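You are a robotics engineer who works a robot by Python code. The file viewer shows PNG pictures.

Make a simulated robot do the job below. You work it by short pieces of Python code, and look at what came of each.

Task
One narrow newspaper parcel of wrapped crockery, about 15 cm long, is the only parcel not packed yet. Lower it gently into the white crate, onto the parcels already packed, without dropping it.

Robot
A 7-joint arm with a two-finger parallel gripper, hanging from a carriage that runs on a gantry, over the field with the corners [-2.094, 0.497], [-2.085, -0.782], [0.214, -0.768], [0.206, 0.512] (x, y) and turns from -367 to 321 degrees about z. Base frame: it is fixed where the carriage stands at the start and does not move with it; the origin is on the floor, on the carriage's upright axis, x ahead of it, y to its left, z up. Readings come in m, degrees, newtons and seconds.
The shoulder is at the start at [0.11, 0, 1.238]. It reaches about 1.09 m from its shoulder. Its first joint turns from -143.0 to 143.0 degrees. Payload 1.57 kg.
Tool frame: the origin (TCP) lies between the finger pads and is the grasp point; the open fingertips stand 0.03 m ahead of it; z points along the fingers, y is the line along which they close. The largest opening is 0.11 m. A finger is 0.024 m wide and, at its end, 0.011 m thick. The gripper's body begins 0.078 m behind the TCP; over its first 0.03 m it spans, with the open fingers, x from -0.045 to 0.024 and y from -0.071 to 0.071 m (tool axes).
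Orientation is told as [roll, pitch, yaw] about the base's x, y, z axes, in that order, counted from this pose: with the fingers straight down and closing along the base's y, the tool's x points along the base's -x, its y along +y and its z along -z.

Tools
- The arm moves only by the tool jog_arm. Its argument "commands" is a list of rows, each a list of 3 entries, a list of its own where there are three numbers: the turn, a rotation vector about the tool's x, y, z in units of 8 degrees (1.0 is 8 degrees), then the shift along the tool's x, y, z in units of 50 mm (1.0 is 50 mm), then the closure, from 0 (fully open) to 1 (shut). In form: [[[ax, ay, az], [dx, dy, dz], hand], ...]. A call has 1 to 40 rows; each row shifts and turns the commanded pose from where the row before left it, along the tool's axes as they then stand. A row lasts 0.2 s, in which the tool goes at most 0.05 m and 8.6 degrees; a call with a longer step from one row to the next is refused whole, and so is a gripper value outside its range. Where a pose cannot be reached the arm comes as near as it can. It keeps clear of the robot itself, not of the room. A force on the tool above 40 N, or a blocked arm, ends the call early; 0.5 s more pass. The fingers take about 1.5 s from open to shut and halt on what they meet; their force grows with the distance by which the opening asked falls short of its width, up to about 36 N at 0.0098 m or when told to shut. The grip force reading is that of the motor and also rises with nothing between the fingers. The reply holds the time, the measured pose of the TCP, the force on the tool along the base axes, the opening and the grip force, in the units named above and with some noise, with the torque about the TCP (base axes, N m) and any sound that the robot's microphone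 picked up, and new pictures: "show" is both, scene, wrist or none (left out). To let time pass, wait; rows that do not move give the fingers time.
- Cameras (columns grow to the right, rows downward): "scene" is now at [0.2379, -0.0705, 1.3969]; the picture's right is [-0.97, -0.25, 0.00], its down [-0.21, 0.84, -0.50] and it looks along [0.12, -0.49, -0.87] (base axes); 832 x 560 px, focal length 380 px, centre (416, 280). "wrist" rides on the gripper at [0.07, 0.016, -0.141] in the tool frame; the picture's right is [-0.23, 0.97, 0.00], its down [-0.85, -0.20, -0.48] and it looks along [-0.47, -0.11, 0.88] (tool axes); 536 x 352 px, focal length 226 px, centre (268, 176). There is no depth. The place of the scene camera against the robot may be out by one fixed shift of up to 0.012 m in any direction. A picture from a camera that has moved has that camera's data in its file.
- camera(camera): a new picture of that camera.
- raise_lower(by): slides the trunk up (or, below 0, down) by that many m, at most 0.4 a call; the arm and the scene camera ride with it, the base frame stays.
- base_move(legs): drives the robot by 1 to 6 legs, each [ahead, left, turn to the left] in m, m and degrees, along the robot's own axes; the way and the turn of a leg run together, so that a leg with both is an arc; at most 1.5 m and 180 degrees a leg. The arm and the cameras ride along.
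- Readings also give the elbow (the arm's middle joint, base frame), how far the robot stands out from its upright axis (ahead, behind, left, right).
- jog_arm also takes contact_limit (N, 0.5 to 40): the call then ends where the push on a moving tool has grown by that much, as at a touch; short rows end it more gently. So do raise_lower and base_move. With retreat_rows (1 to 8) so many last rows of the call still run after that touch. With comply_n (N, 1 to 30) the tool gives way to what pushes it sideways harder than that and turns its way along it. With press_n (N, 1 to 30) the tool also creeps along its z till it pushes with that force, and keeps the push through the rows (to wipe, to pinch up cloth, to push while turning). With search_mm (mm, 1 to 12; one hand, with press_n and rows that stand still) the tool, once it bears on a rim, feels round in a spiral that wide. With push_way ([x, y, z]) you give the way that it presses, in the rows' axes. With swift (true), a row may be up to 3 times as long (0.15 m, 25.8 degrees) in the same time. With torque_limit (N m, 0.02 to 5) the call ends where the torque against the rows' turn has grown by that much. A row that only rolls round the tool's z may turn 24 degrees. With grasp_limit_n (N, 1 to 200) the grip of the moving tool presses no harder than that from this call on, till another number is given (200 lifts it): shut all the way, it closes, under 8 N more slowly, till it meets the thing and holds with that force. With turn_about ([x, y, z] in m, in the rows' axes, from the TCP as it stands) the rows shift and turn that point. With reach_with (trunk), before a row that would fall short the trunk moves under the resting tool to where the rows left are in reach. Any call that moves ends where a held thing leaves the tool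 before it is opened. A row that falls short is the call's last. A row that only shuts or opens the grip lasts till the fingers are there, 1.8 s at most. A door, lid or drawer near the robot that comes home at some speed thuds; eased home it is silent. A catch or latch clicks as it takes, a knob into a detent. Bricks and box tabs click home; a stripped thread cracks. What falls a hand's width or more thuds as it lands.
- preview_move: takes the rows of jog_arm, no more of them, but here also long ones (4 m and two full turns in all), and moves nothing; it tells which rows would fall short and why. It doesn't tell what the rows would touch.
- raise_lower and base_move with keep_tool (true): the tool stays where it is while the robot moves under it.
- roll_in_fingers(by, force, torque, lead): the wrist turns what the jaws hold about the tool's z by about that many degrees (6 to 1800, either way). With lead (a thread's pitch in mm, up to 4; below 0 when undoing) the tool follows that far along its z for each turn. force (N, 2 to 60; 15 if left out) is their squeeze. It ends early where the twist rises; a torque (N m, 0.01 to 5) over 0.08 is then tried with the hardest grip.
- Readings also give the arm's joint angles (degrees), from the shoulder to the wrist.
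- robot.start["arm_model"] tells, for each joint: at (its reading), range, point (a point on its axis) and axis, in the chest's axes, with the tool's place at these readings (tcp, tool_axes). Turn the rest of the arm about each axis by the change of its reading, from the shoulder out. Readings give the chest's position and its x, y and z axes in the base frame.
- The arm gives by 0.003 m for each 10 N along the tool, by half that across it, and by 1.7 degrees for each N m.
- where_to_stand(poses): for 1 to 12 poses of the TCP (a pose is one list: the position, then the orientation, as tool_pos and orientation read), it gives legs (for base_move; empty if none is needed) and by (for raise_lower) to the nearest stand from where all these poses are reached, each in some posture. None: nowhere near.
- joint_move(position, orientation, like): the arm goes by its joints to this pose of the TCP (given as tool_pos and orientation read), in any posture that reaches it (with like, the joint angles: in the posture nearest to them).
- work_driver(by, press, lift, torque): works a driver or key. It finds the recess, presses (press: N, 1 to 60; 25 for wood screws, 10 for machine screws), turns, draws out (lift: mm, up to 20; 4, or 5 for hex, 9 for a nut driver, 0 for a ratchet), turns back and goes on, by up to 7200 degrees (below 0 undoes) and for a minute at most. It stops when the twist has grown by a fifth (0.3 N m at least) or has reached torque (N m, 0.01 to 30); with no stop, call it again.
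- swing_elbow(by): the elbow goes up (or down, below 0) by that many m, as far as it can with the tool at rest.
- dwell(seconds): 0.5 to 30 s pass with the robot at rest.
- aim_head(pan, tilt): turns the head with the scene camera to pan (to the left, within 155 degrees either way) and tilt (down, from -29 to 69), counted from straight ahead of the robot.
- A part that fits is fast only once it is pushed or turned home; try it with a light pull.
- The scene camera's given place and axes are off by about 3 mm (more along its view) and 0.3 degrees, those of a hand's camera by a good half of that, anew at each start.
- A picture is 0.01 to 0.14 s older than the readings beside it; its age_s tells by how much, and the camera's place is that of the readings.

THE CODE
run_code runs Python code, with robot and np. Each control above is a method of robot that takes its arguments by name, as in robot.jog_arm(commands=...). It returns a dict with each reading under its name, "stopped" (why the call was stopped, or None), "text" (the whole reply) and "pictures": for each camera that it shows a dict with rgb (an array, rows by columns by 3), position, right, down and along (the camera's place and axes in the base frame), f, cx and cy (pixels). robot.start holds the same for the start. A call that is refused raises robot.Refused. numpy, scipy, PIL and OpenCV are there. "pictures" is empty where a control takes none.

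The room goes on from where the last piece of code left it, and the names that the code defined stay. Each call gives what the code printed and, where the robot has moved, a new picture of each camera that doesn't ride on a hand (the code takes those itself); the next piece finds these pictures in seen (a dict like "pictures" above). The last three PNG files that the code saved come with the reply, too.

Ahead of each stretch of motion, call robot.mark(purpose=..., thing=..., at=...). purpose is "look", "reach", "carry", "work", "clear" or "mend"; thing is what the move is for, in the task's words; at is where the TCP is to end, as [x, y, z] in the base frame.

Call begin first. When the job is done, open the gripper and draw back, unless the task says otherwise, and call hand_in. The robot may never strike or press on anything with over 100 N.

Request:
begin()

```text
The code runs in /workdir/runs/start0.
time: 0.0
tool_pos: [0.2007, -0.4618, 0.686]
orientation: [0.0, 0.0, 0.0]
force: [1.2, 0.5, -0.2]
torque: [0.02, -0.03, 0.0]
width: 0.1102
grasp_force: 0.1
joint angles: [99.5, 8.3, -35.5, 25.2, -76.2, -39.3, -111.1]
elbow: [0.2811, -0.261, 0.9255]
trunk travel left (down, up): [-0.091, 0.504]
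robot x, y, heading: [0.0008, -0.0006, -0.0]
stands out: [0.351, 0.14, 0.1, 0.534]
chest position: [0.0007, 0.0001, 1.1528]
chest axes: [[1.0, 0.0, 0.0], [0.0, 1.0, 0.0], [0.0, 0.0, 1.0]]
head pan, tilt: [-75.7, 59.9]
at 0 s; pictures: scene
```

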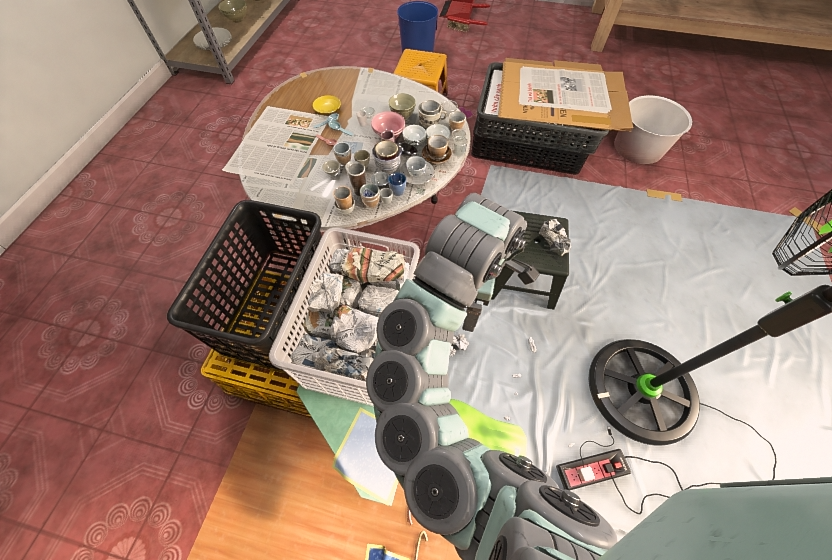

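```python
from PIL import Image
import json
print(robot.start.keys())
print(robot.start['arm_model'])
s = robot.camera(camera='scene')
w = robot.camera(camera='wrist')
S0 = s['pictures']['scene']; W0 = w['pictures']['wrist']
for P in (S0,W0):
    print({k:v for k,v in P.items() if k!='rgb'})
def save(P,name,box=None,k=2):
    im = Image.fromarray(np.asarray(P['rgb']).astype(np.uint8))
    if box: im = im.crop(box)
    im = im.resize((im.width*k,im.height*k),Image.LANCZOS); im.save(name)
save(S0,'a.png',(250,180,610,430),4)
save(W0,'b.png',None,2)
```

```text
dict_keys(['stopped', 'text', 'time', 'tool_pos', 'orientation', 'force', 'torque', 'width', 'grasp_force', 'joint angles', 'elbow', 'trunk travel left (down, up)', 'robot x, y, heading', 'stands out', 'chest position', 'chest axes', 'head pan, tilt', 'pictures', 'arm_model'])
{'at': [99.51, 8.32, -35.51, 25.21, -76.22, -39.34, -111.13], 'range': [[-141.0, 141.0], [-24.0, 37.0], [-36.0, 36.0], [-17.0, 37.0], [-164.0, 164.0], [-39.0, 39.0], [-172.0, 172.0]], 'point': [[0.11, 0.0, 0.085], [0.1054, -0.0277, -0.1269], [0.1344, -0.0831, -0.234], [0.2787, -0.2622, -0.2281], [0.258, -0.3159, -0.1975], [0.2012, -0.4626, -0.2329], [0.2012, -0.4626, -0.2929]], 'axis': [[0.0, 0.0, -1.0], [-2.9588, 0.4956, 0.0], [0.2996, 1.7884, -0.8436], [-1.5463, -1.3588, -3.4296], [-0.3184, -0.8234, 0.4698], [-2.7981, 1.0819, -0.0002], [0.0001, 0.0001, -1.0]], 'slides': [False, False, False, False, False, False, False], 'tcp': [0.2013, -0.4626, -0.4659], 'tool_axes': [[-1.0, 0.0002, -0.0001], [0.0002, 1.0, 0.0001], [0.0001, 0.0001, -1.0]]}
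{'position': array([ 0.2379, -0.0705,  1.3969]), 'right': array([-0.9691, -0.2467,  0.    ]), 'down': array([-0.2135,  0.8388, -0.5009]), 'along': array([ 0.1236, -0.4854, -0.8655]), 'f': 379.7, 'cx': 416.0, 'cy': 280.0, 'age_s': 0.081}
{'position': array([ 0.1309, -0.4469,  0.8272]), 'right': array([ 2.279e-01,  9.737e-01, -5.000e-04]), 'down': array([ 0.8544, -0.1997,  0.4798]), 'along': array([ 0.4671, -0.1097, -0.8774]), 'f': 226.3, 'cx': 268.0, 'cy': 176.0, 'age_s': 0.096}
at 0 s; pictures: a.png, b.png
```

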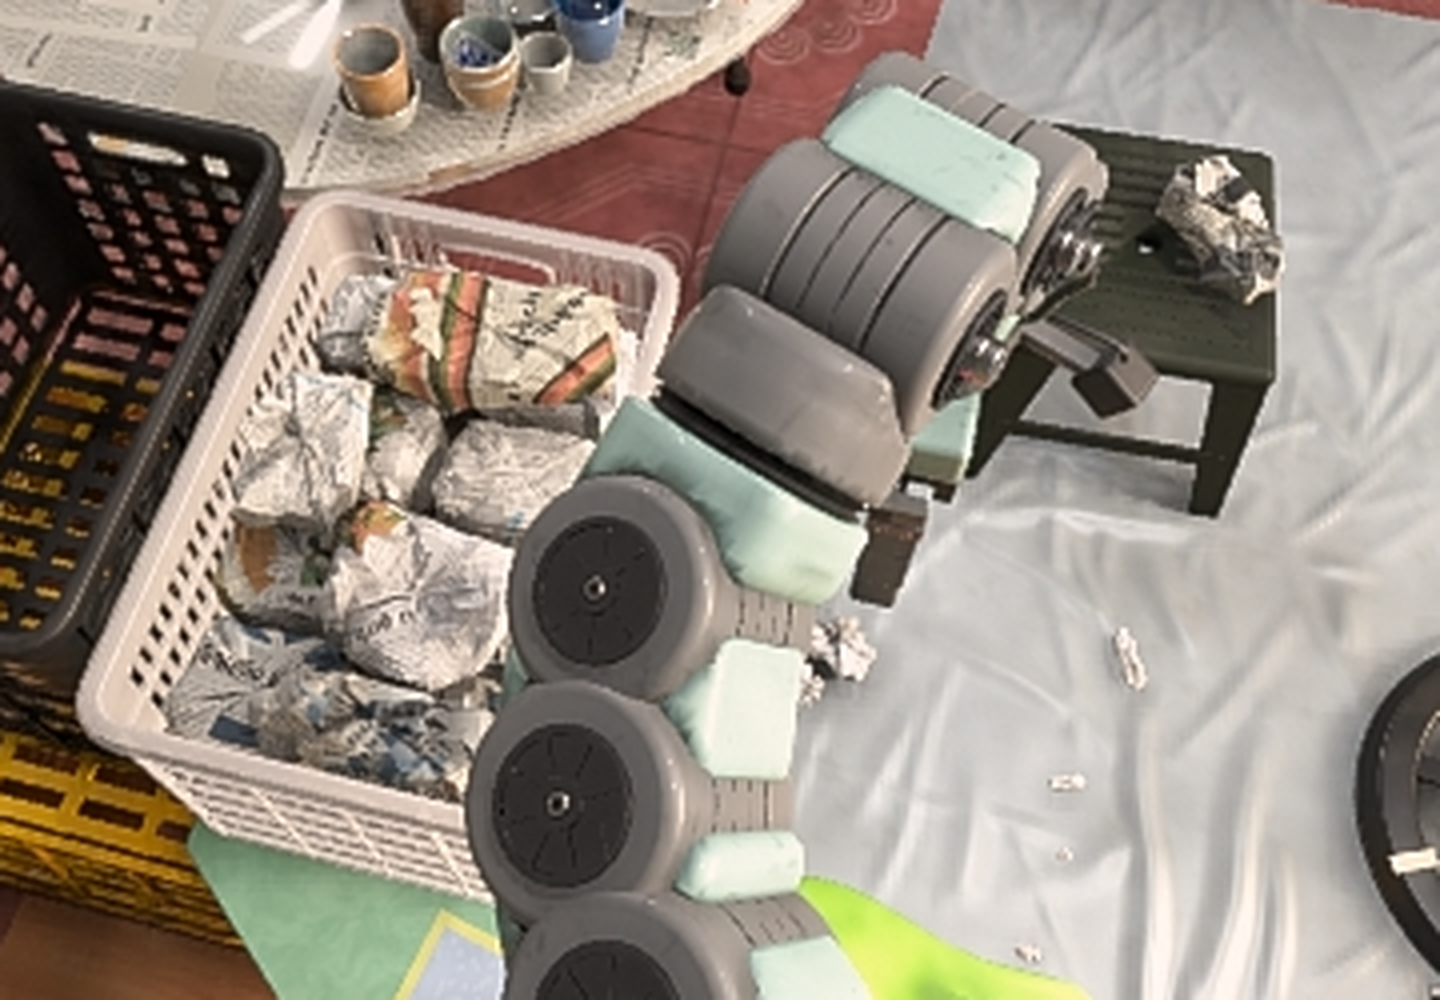

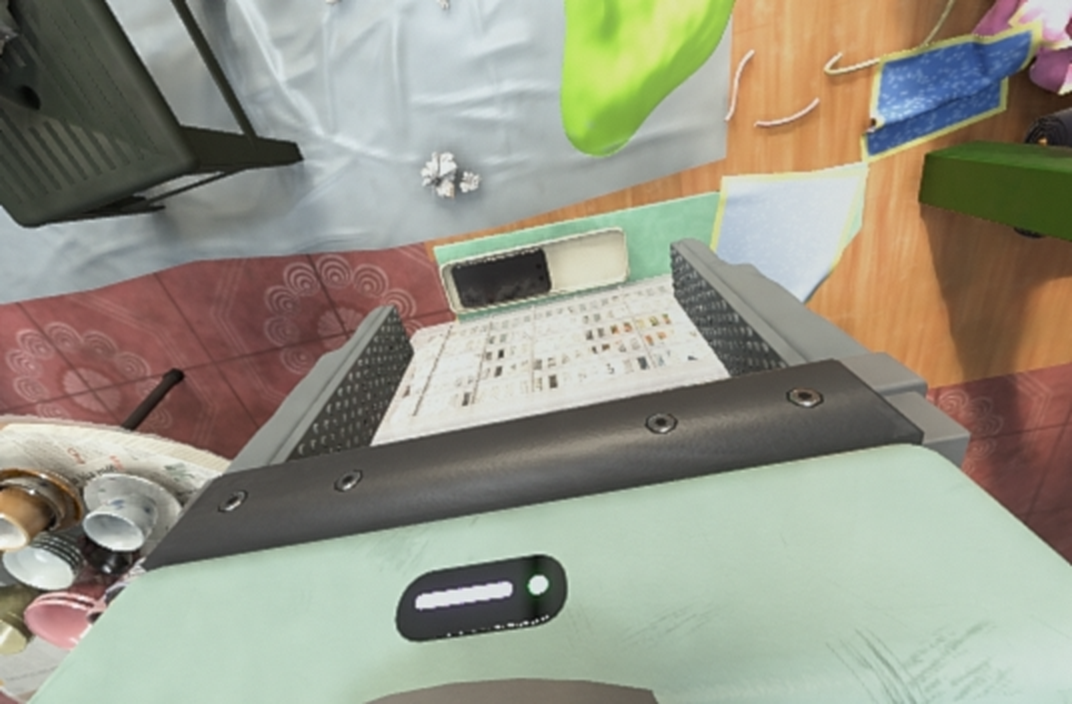

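```python
def ray(P,u,v):
    d = np.array(P['along'])+ (u-P['cx'])/P['f']*np.array(P['right'])+(v-P['cy'])/P['f']*np.array(P['down'])
    return np.array(P['position']), d/np.linalg.norm(d)
def atz(P,u,v,z):
    o,d=ray(P,u,v); return o+d*(z-o[2])/d[2]
def proj(P,p):
    q=np.array(p)-P['position']; z=q@P['along']
    return np.array([P['cx']+P['f']*(q@P['right'])/z, P['cy']+P['f']*(q@P['down'])/z])
def tri(*obs):
    A=np.zeros((3,3));b=np.zeros(3)
    for P,u,v in obs:
        o,d=ray(P,u,v);M=np.eye(3)-np.outer(d,d);A+=M;b+=M@o
    p=np.linalg.solve(A,b)
    return p,[np.round(proj(P,p)-[u,v],1) for P,u,v in obs]
np.set_printoptions(precision=4,suppress=True)
print('foot',atz(S0,551.5,309,0))
for z in (0.2,0.25,0.3,0.35):
    print(z,'corner',atz(S0,568,273,z),'far',atz(S0,568,219,z),'parcel',atz(S0,555,237,z+0.03))
print('wrist foot',atz(W0,150,77,0))
for z in (0.2,0.25,0.3,0.35,0.4,0.45,0.5):
    print(z,[atz(S0,*p,z) for p in [(270,360),(328,227),(420,243)]])
save(S0,'a.png',(500,195,600,320),8)
save(W0,'b.png',(0,0,180,130),6)
```

```text
foot [-0.1308 -0.8578  0.    ]
0.2 corner [-0.1261 -0.9087  0.2   ] far [-0.1128 -1.1666  0.2   ] parcel [-0.0607 -1.0382  0.23  ]
0.25 corner [-0.1109 -0.8736  0.25  ] far [-0.0982 -1.1208  0.25  ] parcel [-0.0479 -0.9967  0.28  ]
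0.3 corner [-0.0957 -0.8386  0.3   ] far [-0.0835 -1.075   0.3   ] parcel [-0.0352 -0.9553  0.33  ]
0.35 corner [-0.0805 -0.8036  0.35  ] far [-0.0689 -1.0292  0.35  ] parcel [-0.0224 -0.9138  0.38  ]
wrist foot [ 0.1115 -0.8503  0.    ]
0.2 [array([ 0.7941, -0.334 ,  0.2   ]), array([ 0.8066, -0.8909,  0.2   ]), array([ 0.4346, -0.9055,  0.2   ])]
0.25 [array([ 0.7709, -0.323 ,  0.25  ]), array([ 0.7828, -0.8566,  0.25  ]), array([ 0.4264, -0.8706,  0.25  ])]
0.3 [array([ 0.7476, -0.312 ,  0.3   ]), array([ 0.7591, -0.8223,  0.3   ]), array([ 0.4181, -0.8357,  0.3   ])]
0.35 [array([ 0.7244, -0.301 ,  0.35  ]), array([ 0.7353, -0.7881,  0.35  ]), array([ 0.4099, -0.8008,  0.35  ])]
0.4 [array([ 0.7012, -0.29  ,  0.4   ]), array([ 0.7116, -0.7538,  0.4   ]), array([ 0.4017, -0.766 ,  0.4   ])]
0.45 [array([ 0.6779, -0.279 ,  0.45  ]), array([ 0.6878, -0.7195,  0.45  ]), array([ 0.3935, -0.7311,  0.45  ])]
0.5 [array([ 0.6547, -0.268 ,  0.5   ]), array([ 0.664 , -0.6853,  0.5   ]), array([ 0.3853, -0.6962,  0.5   ])]
at 0 s; pictures: a.png, b.png
```

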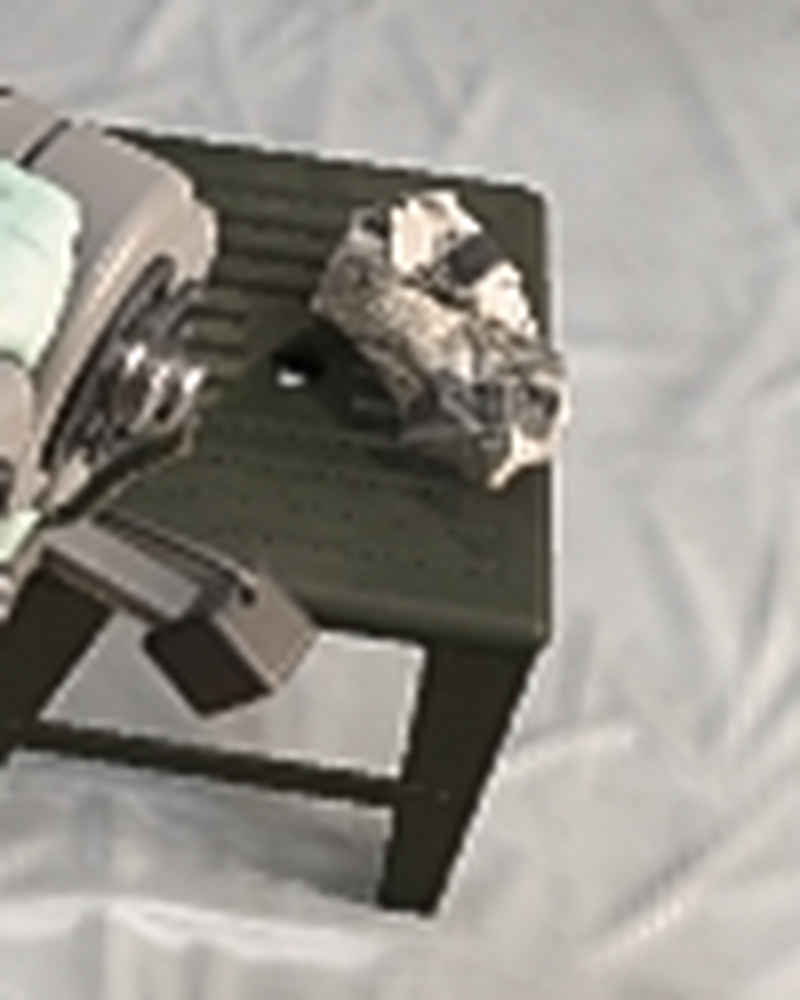

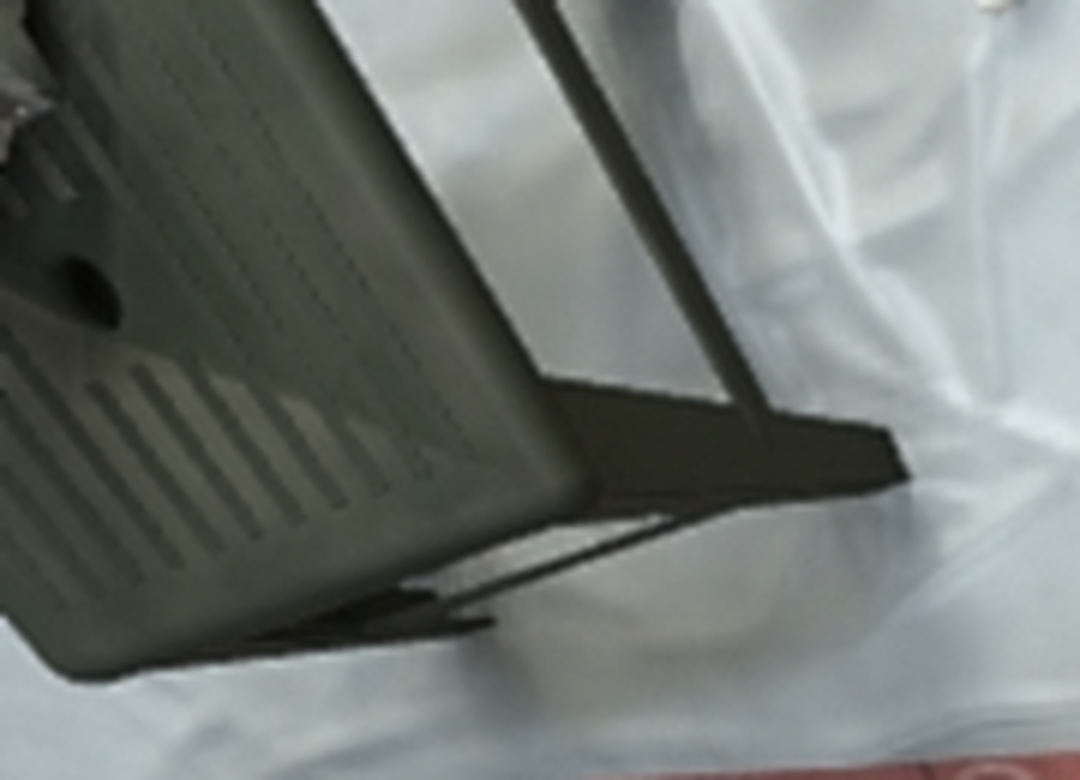

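```python
print(tri((S0,537.1,240.6),(W0,15,48.8)))
for z in (0.27,0.29,0.31):
    print(z,[atz(S0,500+u/8,195+v/8,z) for u,v in [(385,225),(520,455),(440,335),(315,300),(440,190),(570,390),(490,485)]])
for yaw in (0,45,60,75,90,-120,-105,-90):
    for p in ([-0.04,-0.98,0.29],):
        try:
            r=robot.where_to_stand(poses=[p+[0,0,yaw],[p[0],p[1],0.5,0,0,yaw]]); print(yaw,r['text'])
        except Exception as e: print(yaw,e)
save(S0,'a.png',(255,215,435,415),6)
```

```text
(array([ 0.0125, -0.9479,  0.2993]), [array([1.4, 0.5]), array([1.4, 2.8])])
0.27 [array([-0.021, -1.064,  0.27 ]), array([-0.0898, -0.947 ,  0.27  ]), array([-0.0505, -1.0056,  0.27  ]), array([ 0.0069, -1.0116,  0.27  ]), array([-0.0446, -1.0916,  0.27  ]), array([-0.1098, -0.9888,  0.27  ]), array([-0.0777, -0.9273,  0.27  ])]
0.29 [array([-0.0165, -1.0464,  0.29  ]), array([-0.084 , -0.9315,  0.29  ]), array([-0.0453, -0.989 ,  0.29  ]), array([ 0.011 , -0.9949,  0.29  ]), array([-0.0396, -1.0735,  0.29  ]), array([-0.1036, -0.9725,  0.29  ]), array([-0.0721, -0.9121,  0.29  ])]
0.31 [array([-0.0119, -1.0287,  0.31  ]), array([-0.0781, -0.9159,  0.31  ]), array([-0.0402, -0.9724,  0.31  ]), array([ 0.0151, -0.9782,  0.31  ]), array([-0.0346, -1.0553,  0.31  ]), array([-0.0974, -0.9562,  0.31  ]), array([-0.0665, -0.8969,  0.31  ])]
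0 legs: [[-0.1513, -0.7671, 0.0]]
by: 0.0
45 legs: [[-0.1513, -0.7671, 0.0]]
by: 0.0
60 legs: [[-0.1513, -0.7671, 0.0]]
by: 0.0
75 legs: [[-0.1513, -0.7671, 0.0]]
by: 0.0
90 legs: [[-0.1513, -0.7671, 0.0]]
by: 0.0
-120 legs: [[-0.1513, -0.7671, 0.0]]
by: 0.0
-105 legs: [[-0.1513, -0.7671, 0.0]]
by: 0.0
-90 legs: [[-0.1513, -0.7671, 0.0]]
by: 0.0
at 0 s; pictures: scene, a.png
```

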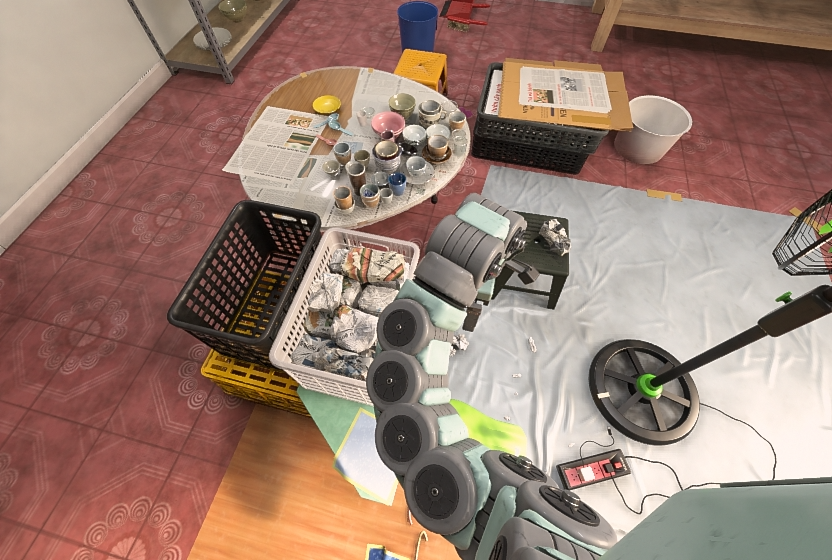

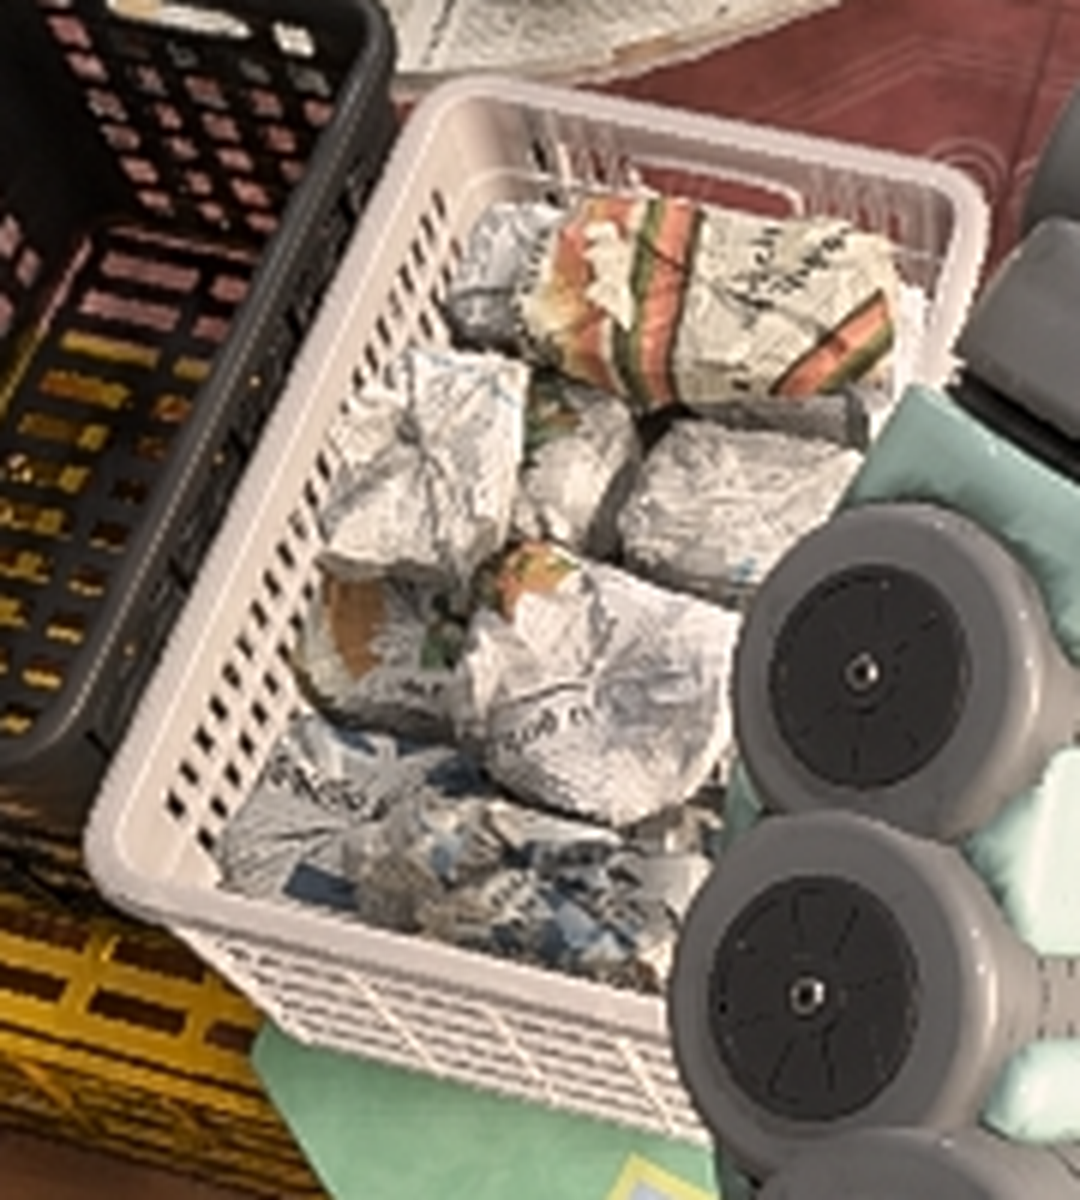

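```python
from scipy.spatial.transform import Rotation as R
from scipy.optimize import least_squares
AM=robot.start['arm_model']
def fk(q):
    T=np.eye(4)
    for i in range(7):
        a=np.array(AM['axis'][i]);p=np.array(AM['point'][i])
        Ri=R.from_rotvec(a*np.radians(q[i]-AM['at'][i])).as_matrix()
        Ti=np.eye(4);Ti[:3,:3]=Ri;Ti[:3,3]=p-Ri@p;T=T@Ti
    return T[:3,:3]@AM['tcp']+T[:3,3], T[:3,:3]@np.array(AM['tool_axes']).T
R0=np.diag([-1.,1,-1])
def ori2R(o): return R.from_euler('xyz',o,degrees=True).as_matrix()@R0
lo,hi=np.array(AM['range']).T
def ik(p,o,base,q0=None,cz=1.1528):
    Rb=R.from_euler('z',base[2],degrees=True).as_matrix()
    pl=Rb.T@(np.array(p)-[base[0],base[1],cz]);Rl=Rb.T@ori2R(o)
    q0=np.clip(AM['at'] if q0 is None else q0,lo+.01,hi-.01)
    def f(q):
        a,b=fk(q);return np.r_[(a-pl)*10,R.from_matrix(b@Rl.T).as_rotvec(),(q-q0)*2e-4]
    r=least_squares(f,q0,bounds=(lo,hi));return r.x,np.linalg.norm(r.fun[:3])/10,np.degrees(np.linalg.norm(r.fun[3:6]))
for cz in (1.1528,1.07):
  for base in ([0.2,-0.6,-55],[0.2,-0.65,-55],[0.18,-0.72,-55]):
    print(cz,base)
    for p,o in (([-0.047,-0.995,0.29],[0,0,-60]),([0.55,-0.55,0.3],[0,0,0]),([0.55,-0.45,0.3],[0,0,0]),([0.55,-0.55,0.55],[0,0,0]),([0.25,-0.75,0.55],[0,0,-30])):
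        print('  ',p,*ik(p,o,base,cz=cz))
print(robot.where_to_stand(poses=[[-0.047,-0.995,0.29,0,0,-60],[0.55,-0.55,0.3,0,0,0],[0.55,-0.55,0.55,0,0,0]])['text'])
print('fan base',atz(S0,648,388,0.03))
for z in (0.8,0.9,1.0): print(z,atz(S0,775,255,z),atz(S0,832,300,z))
for z in (0.35,0.4,0.45,0.5): print('table',z,atz(S0,470,140,z),atz(S0,440,190,z),atz(S0,380,222,z))
```

```text
1.1528 [0.2, -0.6, -55]
   [-0.047, -0.995, 0.29] [100.2334   1.8467  -6.1097  13.5612  -6.7148 -13.9941 -91.6814] 0.062343517367386414 19.486524388866727
   [0.55, -0.55, 0.3] [-62.2529   0.5278  -5.6273  13.5254 -11.3271 -16.8408  13.8088] 0.012072984416151147 6.192750955233648
   [0.55, -0.45, 0.3] [-75.7218   1.2673  -5.882   13.5459  -9.1985 -15.5679  25.9408] 0.02976139871077795 12.626268954358427
   [0.55, -0.55, 0.55] [-68.6587  -0.4956 -36.      33.9211 -76.129  -33.9038 -30.3801] 1.8679336757094336e-05 0.0279712898098801
   [0.25, -0.75, 0.55] [  48.2033   -5.8797  -36.       37.      -93.196   -35.3776 -132.5208] 0.01664672637246891 29.328959727350007
1.1528 [0.2, -0.65, -55]
   [-0.047, -0.995, 0.29] [105.4419   1.3347  -5.9516  13.5593  -7.6012 -14.4369 -96.334 ] 0.04777084793214601 16.49104829916973
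   [0.55, -0.55, 0.3] [-69.537    0.8638  -5.7361  13.536  -10.3203 -16.2378  20.466 ] 0.019516980769368777 9.196581692124076
   [0.55, -0.45, 0.3] [  38.2641  -18.2536  -11.4223   13.5826   -3.5644   -5.6269 -106.4465] 0.06318128359568985 22.663500106457807
   [0.55, -0.55, 0.55] [  60.5688  -24.      -36.       33.9287  -53.1304  -33.4514 -165.5278] 0.03936461346706484 55.58272087433493
   [0.25, -0.75, 0.55] [  86.3335   -7.7095  -36.       37.      -92.906   -35.1224 -170.0829] 0.019674910199057784 34.1907785251878
1.1528 [0.18, -0.72, -55]
   [-0.047, -0.995, 0.29] [ 112.2334    0.475    -5.619    13.5492   -9.3677  -15.3706 -101.9795] 0.02610220943345524 10.77320711668215
   [0.55, -0.55, 0.3] [-75.9685   1.6551  -6.0186  13.5522  -8.2377 -15.0105  25.5762] 0.04064257819052152 15.629484423342804
   [0.55, -0.45, 0.3] [  34.6511  -19.1721  -12.5744   13.4814   -3.2031   -6.279  -105.0798] 0.09731092471049718 27.525838352362047
   [0.55, -0.55, 0.55] [  29.8318  -18.4541  -30.1396  -12.5959 -146.3163  -39.       56.7194] 2.7310557539097722e-05 0.04179938949962559
   [0.25, -0.75, 0.55] [  95.9649  -10.9059  -36.       37.      -92.5584  -30.6505 -172.    ] 0.02258545610041136 39.71593899910326
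1.07 [0.2, -0.6, -55]
   [-0.047, -0.995, 0.29] [ 95.7572   4.938   -6.4256  13.4684 -11.4593 -20.2403 -83.4759] 0.012541108083836405 8.984427404006873
   [0.55, -0.55, 0.3] [-26.1855  -7.4554 -34.0335  15.6622 -81.1838 -20.063    0.536 ] 3.244319266271721e-05 0.06478894898260042
   [0.55, -0.45, 0.3] [  59.3009  -21.7518   -6.0507   12.9148   17.3474    3.0882 -142.1032] 0.007206766467690756 5.70816107543372
   [0.55, -0.55, 0.55] [ 104.9595  -24.      -36.       35.2406  -85.1927  -26.8378 -172.    ] 0.03956340040054059 67.27389273515757
   [0.25, -0.75, 0.55] [  40.3009   -0.9962  -36.       37.     -115.2378  -39.     -134.9101] 0.020290631629440233 37.56548648099863
1.07 [0.2, -0.65, -55]
   [-0.047, -0.995, 0.29] [100.5452   4.7397  -6.4468  13.4362 -12.8034 -21.8751 -87.6485] 0.004025716049631249 3.2694339260062213
   [0.55, -0.55, 0.3] [-39.7896  -4.0896 -30.1262  14.5029 -70.5413 -21.3468  15.4909] 4.497442703791944e-05 0.07002734868606847
   [0.55, -0.45, 0.3] [  53.3731  -21.9886   -6.698    13.1051   13.3351    1.184  -133.38  ] 0.01656116144011349 11.61276345445985
   [0.55, -0.55, 0.55] [  81.9727  -24.      -36.       37.      -73.3773  -33.5254 -172.    ] 0.04309056556512915 66.66418379777708
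   [0.25, -0.75, 0.55] [  73.6858   -3.1273  -36.       37.     -114.781   -39.     -167.8577] 0.02444381284125343 43.52363609017764
1.07 [0.18, -0.72, -55]
   [-0.047, -0.995, 0.29] [ 130.8536   -2.3839  -24.1225   17.1472  -52.4233  -23.0213 -108.9069] 5.081211241058278e-06 0.00606804236121476
   [0.55, -0.55, 0.3] [  58.5194  -21.9494   -6.561    13.0656   14.1454    1.5097 -139.0876] 0.014828804694841236 10.624422301341662
   [0.55, -0.45, 0.3] [  46.6247  -22.3506   -9.1843   13.4936    3.5059   -2.2247 -120.898 ] 0.04162527151954747 22.057302871132823
   [0.55, -0.55, 0.55] [  66.0866  -24.      -36.       35.6578  -69.8606  -37.2249 -172.    ] 0.07250855251370678 70.84135628459126
   [0.25, -0.75, 0.55] [  87.2578   -6.5993  -36.       37.     -113.7668  -35.9458 -172.    ] 0.02716281603725606 51.07325362872449
legs: [[0.1487, -0.7652, 0.0]]
by: 0.0
fan base [-0.4798 -0.6096  0.03  ]
0.8 [-0.3203 -0.6254  0.8   ] [-0.3975 -0.5467  0.8   ]
0.9 [-0.2268 -0.5324  0.9   ] [-0.291  -0.4669  0.9   ]
1.0 [-0.1333 -0.4394  1.    ] [-0.1846 -0.3871  1.    ]
table 0.35 [ 0.3371 -1.3464  0.35  ] [ 0.3962 -1.0516  0.35  ] [ 0.5671 -0.8536  0.35  ]
table 0.4 [ 0.3323 -1.2855  0.4   ] [ 0.3887 -1.0047  0.4   ] [ 0.5514 -0.8162  0.4   ]
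table 0.45 [ 0.3276 -1.2246  0.45  ] [ 0.3811 -0.9579  0.45  ] [ 0.5357 -0.7788  0.45  ]
table 0.5 [ 0.3229 -1.1636  0.5   ] [ 0.3736 -0.911   0.5   ] [ 0.5199 -0.7414  0.5   ]
at 0 s; pictures: scene
```

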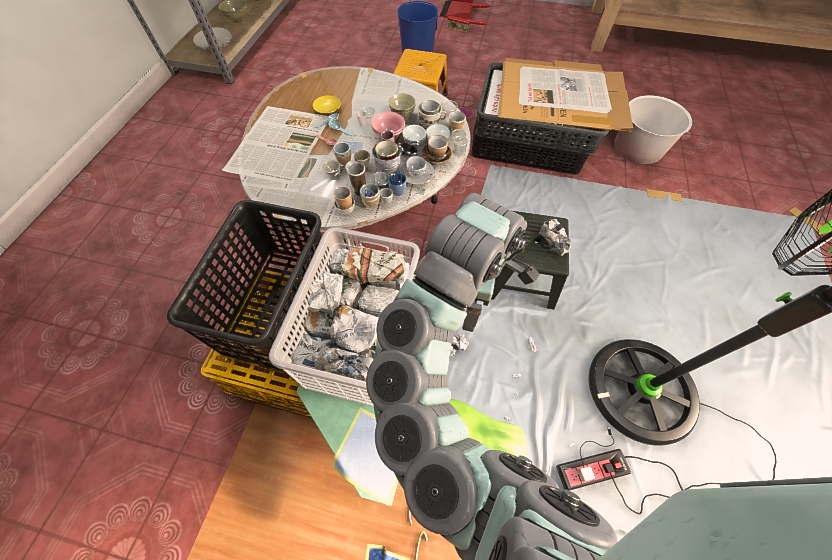

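```python
def avgpic(cam,n=5):
    Ps=[robot.camera(camera=cam)['pictures'][cam] for _ in range(n)]
    P=dict(Ps[-1]);P['rgb']=np.mean([p['rgb'].astype(float) for p in Ps],0)
    for k in ('position','right','down','along'): P[k]=np.mean([p[k] for p in Ps],0)
    return P
S0=avgpic('scene');W0=avgpic('wrist')
def leg(cur,tgt):
    th=np.radians(tgt[2]-cur[2]);h=np.radians(cur[2])
    d=np.array([[np.cos(h),np.sin(h)],[-np.sin(h),np.cos(h)]])@(np.array(tgt[:2])-cur[:2])
    V=np.eye(2) if abs(th)<1e-6 else np.array([[np.sin(th),-(1-np.cos(th))],[1-np.cos(th),np.sin(th)]])/th
    a=np.linalg.solve(V,d);return [float(a[0]),float(a[1]),float(np.degrees(th))]
L=leg([0,0,0],[0.08,-0.66,-45]);print(L)
robot.mark(purpose='reach',thing='narrow newspaper parcel',at=[-0.047,-0.995,0.295])
r=robot.base_move(legs=[L]);print(r['text'])
S1=avgpic('scene');W1=avgpic('wrist')
save(W1,'b.png',None,2)
```

```text
[0.3350261498386395, -0.5943033097833252, -45.0]
time: 3.9
tool_pos: [-0.1198, -1.1388, 0.6861]
orientation: [0.0, 0.0, -45.9]
force: [0.5, 0.2, 0.1]
torque: [-0.05, -0.01, 0.02]
width: 0.1102
grasp_force: 0.1
joint angles: [99.5, 8.3, -35.5, 25.2, -76.2, -39.3, -111.1]
elbow: [0.0757, -1.0554, 0.9273]
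trunk travel left (down, up): [-0.091, 0.504]
robot x, y, heading: [0.0721, -0.671, -45.7]
stands out: [0.351, 0.14, 0.1, 0.533]
chest position: [0.0712, -0.6733, 1.1521]
chest axes: [[0.6967, -0.7173, 0.0], [0.7173, 0.6967, 0.0003], [-0.0002, -0.0003, 1.0]]
head pan, tilt: [-75.7, 59.9]
at 4 s; pictures: scene, b.png
```

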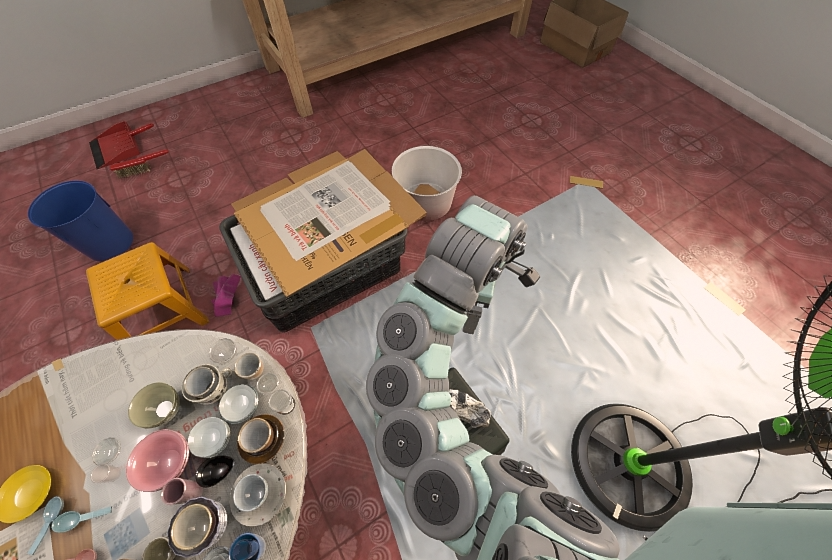

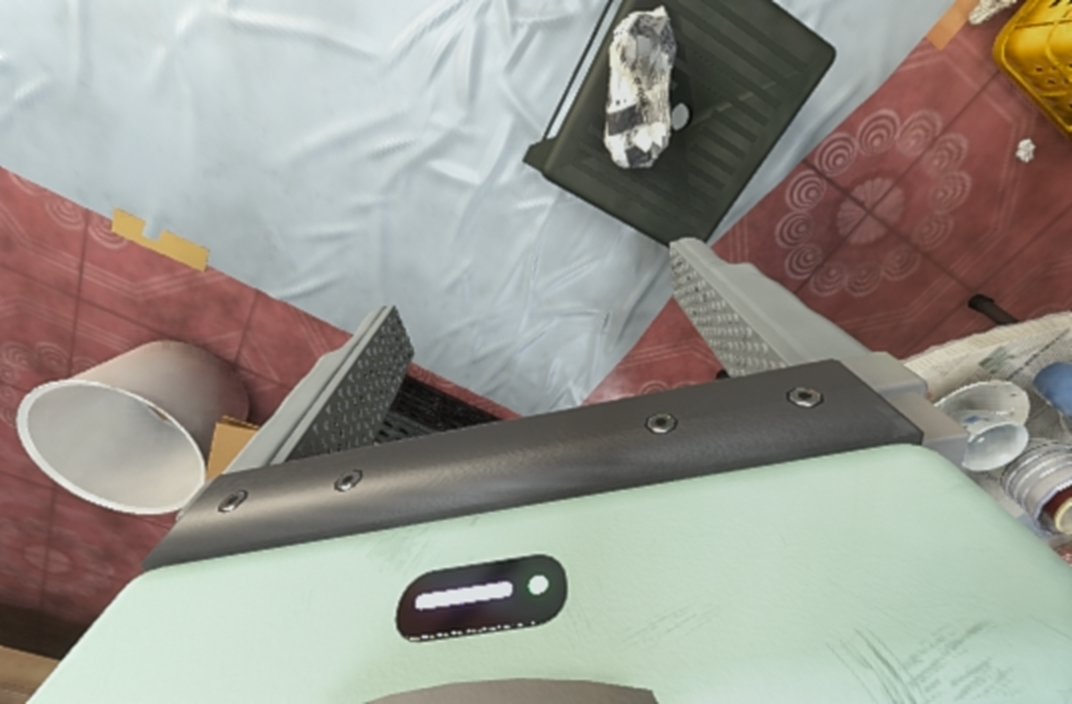

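```python
print('hole',tri((S0,537.1,240.6),(W0,15,48.8),(W1,340,58)))
print('hole',tri((S0,537.1,240.6),(W1,340,58)))
print('hole',tri((W0,15,48.8),(W1,340,58)))
print('black patch',tri((S0,500+473/8,195+258/8),(W1,311,59.5)))
print('corner',tri((W0,98,81),(W1,417,26)))
save(W1,'b.png',(280,0,370,100),10)
save(S0,'a.png',(525,205,585,270),15)
save(S1,'c.png',(440,370,515,460),10)
```

```text
hole (array([-0.0029, -1.0018,  0.2363]), [array([ 2.1, -0.1]), array([3.2, 1.5]), array([1. , 1.5])])
hole (array([-0.0006, -1.0017,  0.2299]), [array([1.1, 0.8]), array([1., 2.])])
hole (array([-0.007 , -1.0015,  0.241 ]), [array([-0.1, -0.6]), array([0.3, 0.4])])
black patch (array([-0.0644, -1.0428,  0.2801]), [array([1.3, 0.8]), array([1.3, 2.3])])
corner (array([ 0.0973, -0.8643,  0.2337]), [array([0. , 0.5]), array([-0.2, -0.5])])
at 4 s; pictures: b.png, a.png, c.png
```

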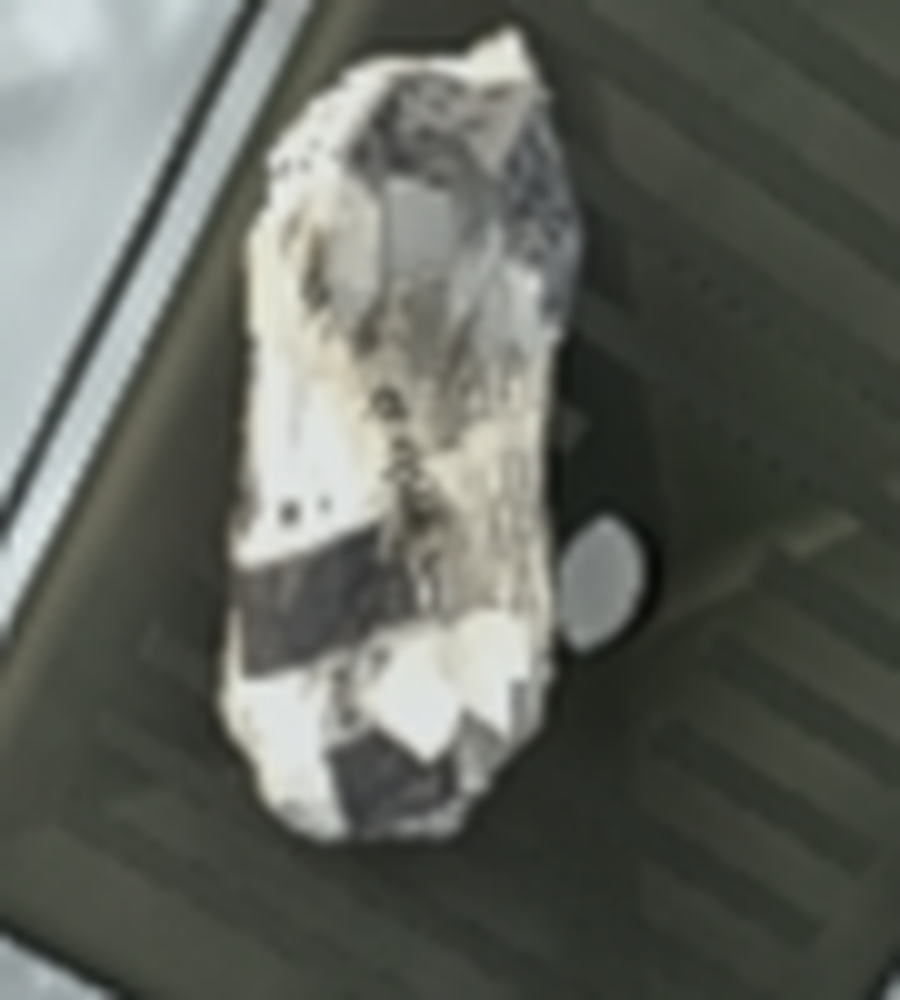

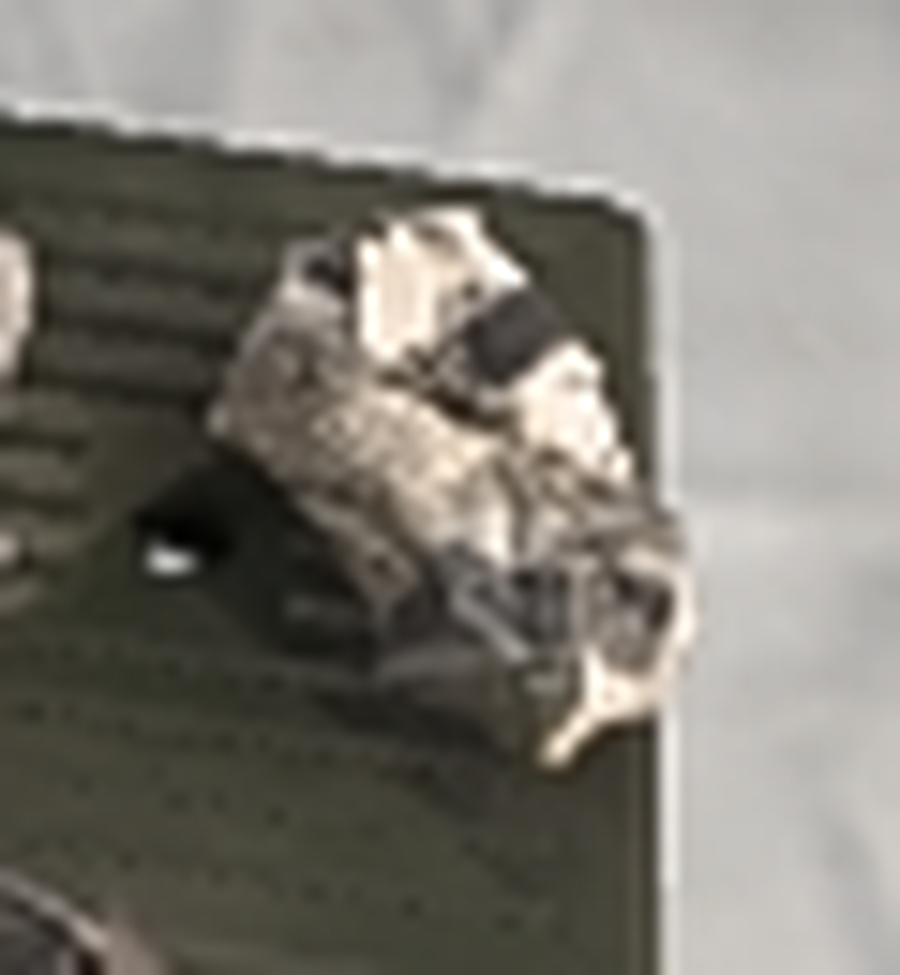

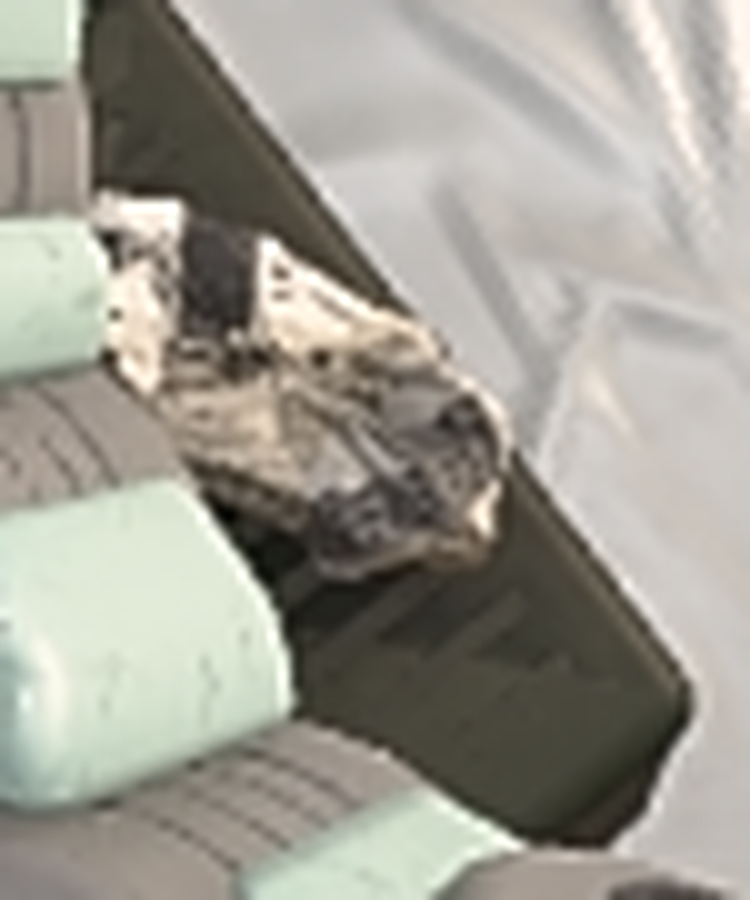

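```python
out=[(515,30),(550,110),(583,230),(555,350),(550,520),(550,700),(455,835),(310,840),(255,790),(220,690),(235,520),(250,380),(250,230),(280,140),(370,62)]
pts=np.array([atz(W1,280+u/10-.5,v/10-.5,0.272) for u,v in out]);print(pts)
import cv2
rc=cv2.minAreaRect((pts[:,:2]*1000).astype(np.float32));print(rc)
M=cv2.moments((pts[:,:2]*1000).astype(np.float32));print(M['m10']/M['m00'],M['m01']/M['m00'],np.degrees(.5*np.arctan2(2*M['mu11'],M['mu20']-M['mu02'])))
print('dot',tri((S1,440+28.0-.5,370+27.0-.5),(W1,280+29-.5,51.3-.5)))
print('tip',tri((S0,525+550/15-.5,205+760/15-.5),(W1,280+51.5-.5,3.3-.5)))
print('patch',tri((S1,440+21.8-.5,370+27.8-.5),(W1,280+31-.5,59.8-.5)))
base=[0.0712,-0.6733,-45.8]
q=None
for cz in (1.152,1.07):
  q=None
  for p,o in (([-0.1,-1.1,0.6],[0,0,-50]),([-0.08,-1.05,0.5],[0,0,-55]),([-0.062,-1.01,0.41],[0,0,-60]),([-0.062,-1.01,0.34],[0,0,-60]),([-0.062,-1.01,0.275],[0,0,-60])):
    res=ik(p,o,base,q,cz=cz);q=res[0];print(cz,p,*res)
```

```text
[[-0.0936 -0.9388  0.272 ]
 [-0.0796 -0.9454  0.272 ]
 [-0.0612 -0.9575  0.272 ]
 [-0.0528 -0.9767  0.272 ]
 [-0.034  -1.0016  0.272 ]
 [-0.0118 -1.0291  0.272 ]
 [-0.0126 -1.0622  0.272 ]
 [-0.0403 -1.08    0.272 ]
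 [-0.0572 -1.0779  0.272 ]
 [-0.0758 -1.0652  0.272 ]
 [-0.092  -1.0365  0.272 ]
 [-0.1042 -1.0138  0.272 ]
 [-0.1193 -0.9925  0.272 ]
 [-0.1229 -0.9771  0.272 ]
 [-0.115  -0.9577  0.272 ]]
((-68.58983612060547, -1011.179931640625), (73.1949234008789, 147.51678466796875), 34.61525344848633)
-66.76117006420986 -1012.205404018184 -57.43762160949847
dot (array([-0.08  , -1.0325,  0.2675]), [array([1.3, 0.7]), array([-0.2,  2.2])])
tip (array([-0.0863, -0.9374,  0.2566]), [array([1.4, 0.8]), array([1.4, 2.7])])
patch (array([-0.0652, -1.0422,  0.256 ]), [array([1. , 0.6]), array([-0.2,  1.7])])
1.152 [-0.1, -1.1, 0.6] [  99.6053    3.8496  -35.4857   27.0044  -75.3656  -35.5978 -113.2007] 2.881971878063012e-07 0.0006640372986913316
1.152 [-0.08, -1.05, 0.5] [ 106.9908   -1.4113  -34.8852   26.3888  -69.3834  -30.4024 -112.378 ] 1.1059135154357445e-06 0.0010060638712498595
1.152 [-0.062, -1.01, 0.41] [ 119.1388   -4.8164  -30.5283   22.7515  -60.833   -25.3414 -105.8562] 2.4413664529427124e-06 0.0015892705748782015
1.152 [-0.062, -1.01, 0.34] [113.4025   0.748  -14.9208  13.5004 -34.4634 -20.4742 -79.7672] 4.172507258483505e-05 0.03242152746756671
1.152 [-0.062, -1.01, 0.275] [104.4403  -0.2185  -5.5041  13.5637  -8.5076 -14.4903 -85.7039] 0.03258032090147076 11.529918877723823
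1.07 [-0.1, -1.1, 0.6] [  93.2296    7.5415  -36.       29.4168  -85.268   -39.     -119.1621] 0.0005101165182725342 1.2239558578448761
1.07 [-0.08, -1.05, 0.5] [  96.6288    2.1151  -36.       30.8957  -78.356   -35.0564 -120.47  ] 7.035280137893559e-07 0.0010654642222259264
1.07 [-0.062, -1.01, 0.41] [ 105.9141   -3.0966  -35.9999   29.4521  -69.8107  -29.9847 -118.0639] 1.4721508423785854e-06 0.001233616210540638
1.07 [-0.062, -1.01, 0.34] [ 117.3922   -4.8406  -31.7421   23.8961  -62.3096  -26.0028 -108.3105] 2.757987077263911e-06 0.0022748327670316505
1.07 [-0.062, -1.01, 0.275] [122.4389  -2.2928 -22.518   16.0263 -50.5082 -21.8397 -88.4042] 9.412586447839215e-06 0.008666311064512816
at 4 s; pictures: none, as the robot has not moved
```

```python
robot.mark(purpose='look',thing='white crate',at=list(r['tool_pos']))
r=robot.aim_head(pan=80,tilt=68);print(r['text'])
S2=avgpic('scene',6);print({k:v for k,v in S2.items() if k!='rgb'})
save(S2,'a.png',(296,160,536,400),5)
```

```text
time: 6.7
tool_pos: [-0.1205, -1.14, 0.6857]
orientation: [0.0, 0.0, -45.9]
force: [0.1, -0.1, 0.9]
torque: [0.0, 0.0, -0.03]
width: 0.1102
grasp_force: 0.2
joint angles: [99.5, 8.3, -35.5, 25.2, -76.2, -39.3, -111.1]
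elbow: [0.0757, -1.0554, 0.9273]
trunk travel left (down, up): [-0.091, 0.504]
robot x, y, heading: [0.0719, -0.6712, -45.7]
stands out: [0.351, 0.14, 0.102, 0.534]
chest position: [0.0708, -0.6738, 1.1521]
chest axes: [[0.6966, -0.7175, 0.0], [0.7175, 0.6966, 0.0], [0.0, 0.0, 1.0]]
head pan, tilt: [79.9, 68.1]
{'position': array([ 0.275 , -0.797 ,  1.3874]), 'right': array([ 0.5604, -0.8282,  0.    ]), 'down': array([-0.7682, -0.5198, -0.3738]), 'along': array([ 0.3096,  0.2094, -0.9275]), 'f': 379.7, 'cx': 416.0, 'cy': 280.0, 'age_s': 0.102}
at 7 s; pictures: scene, a.png
```

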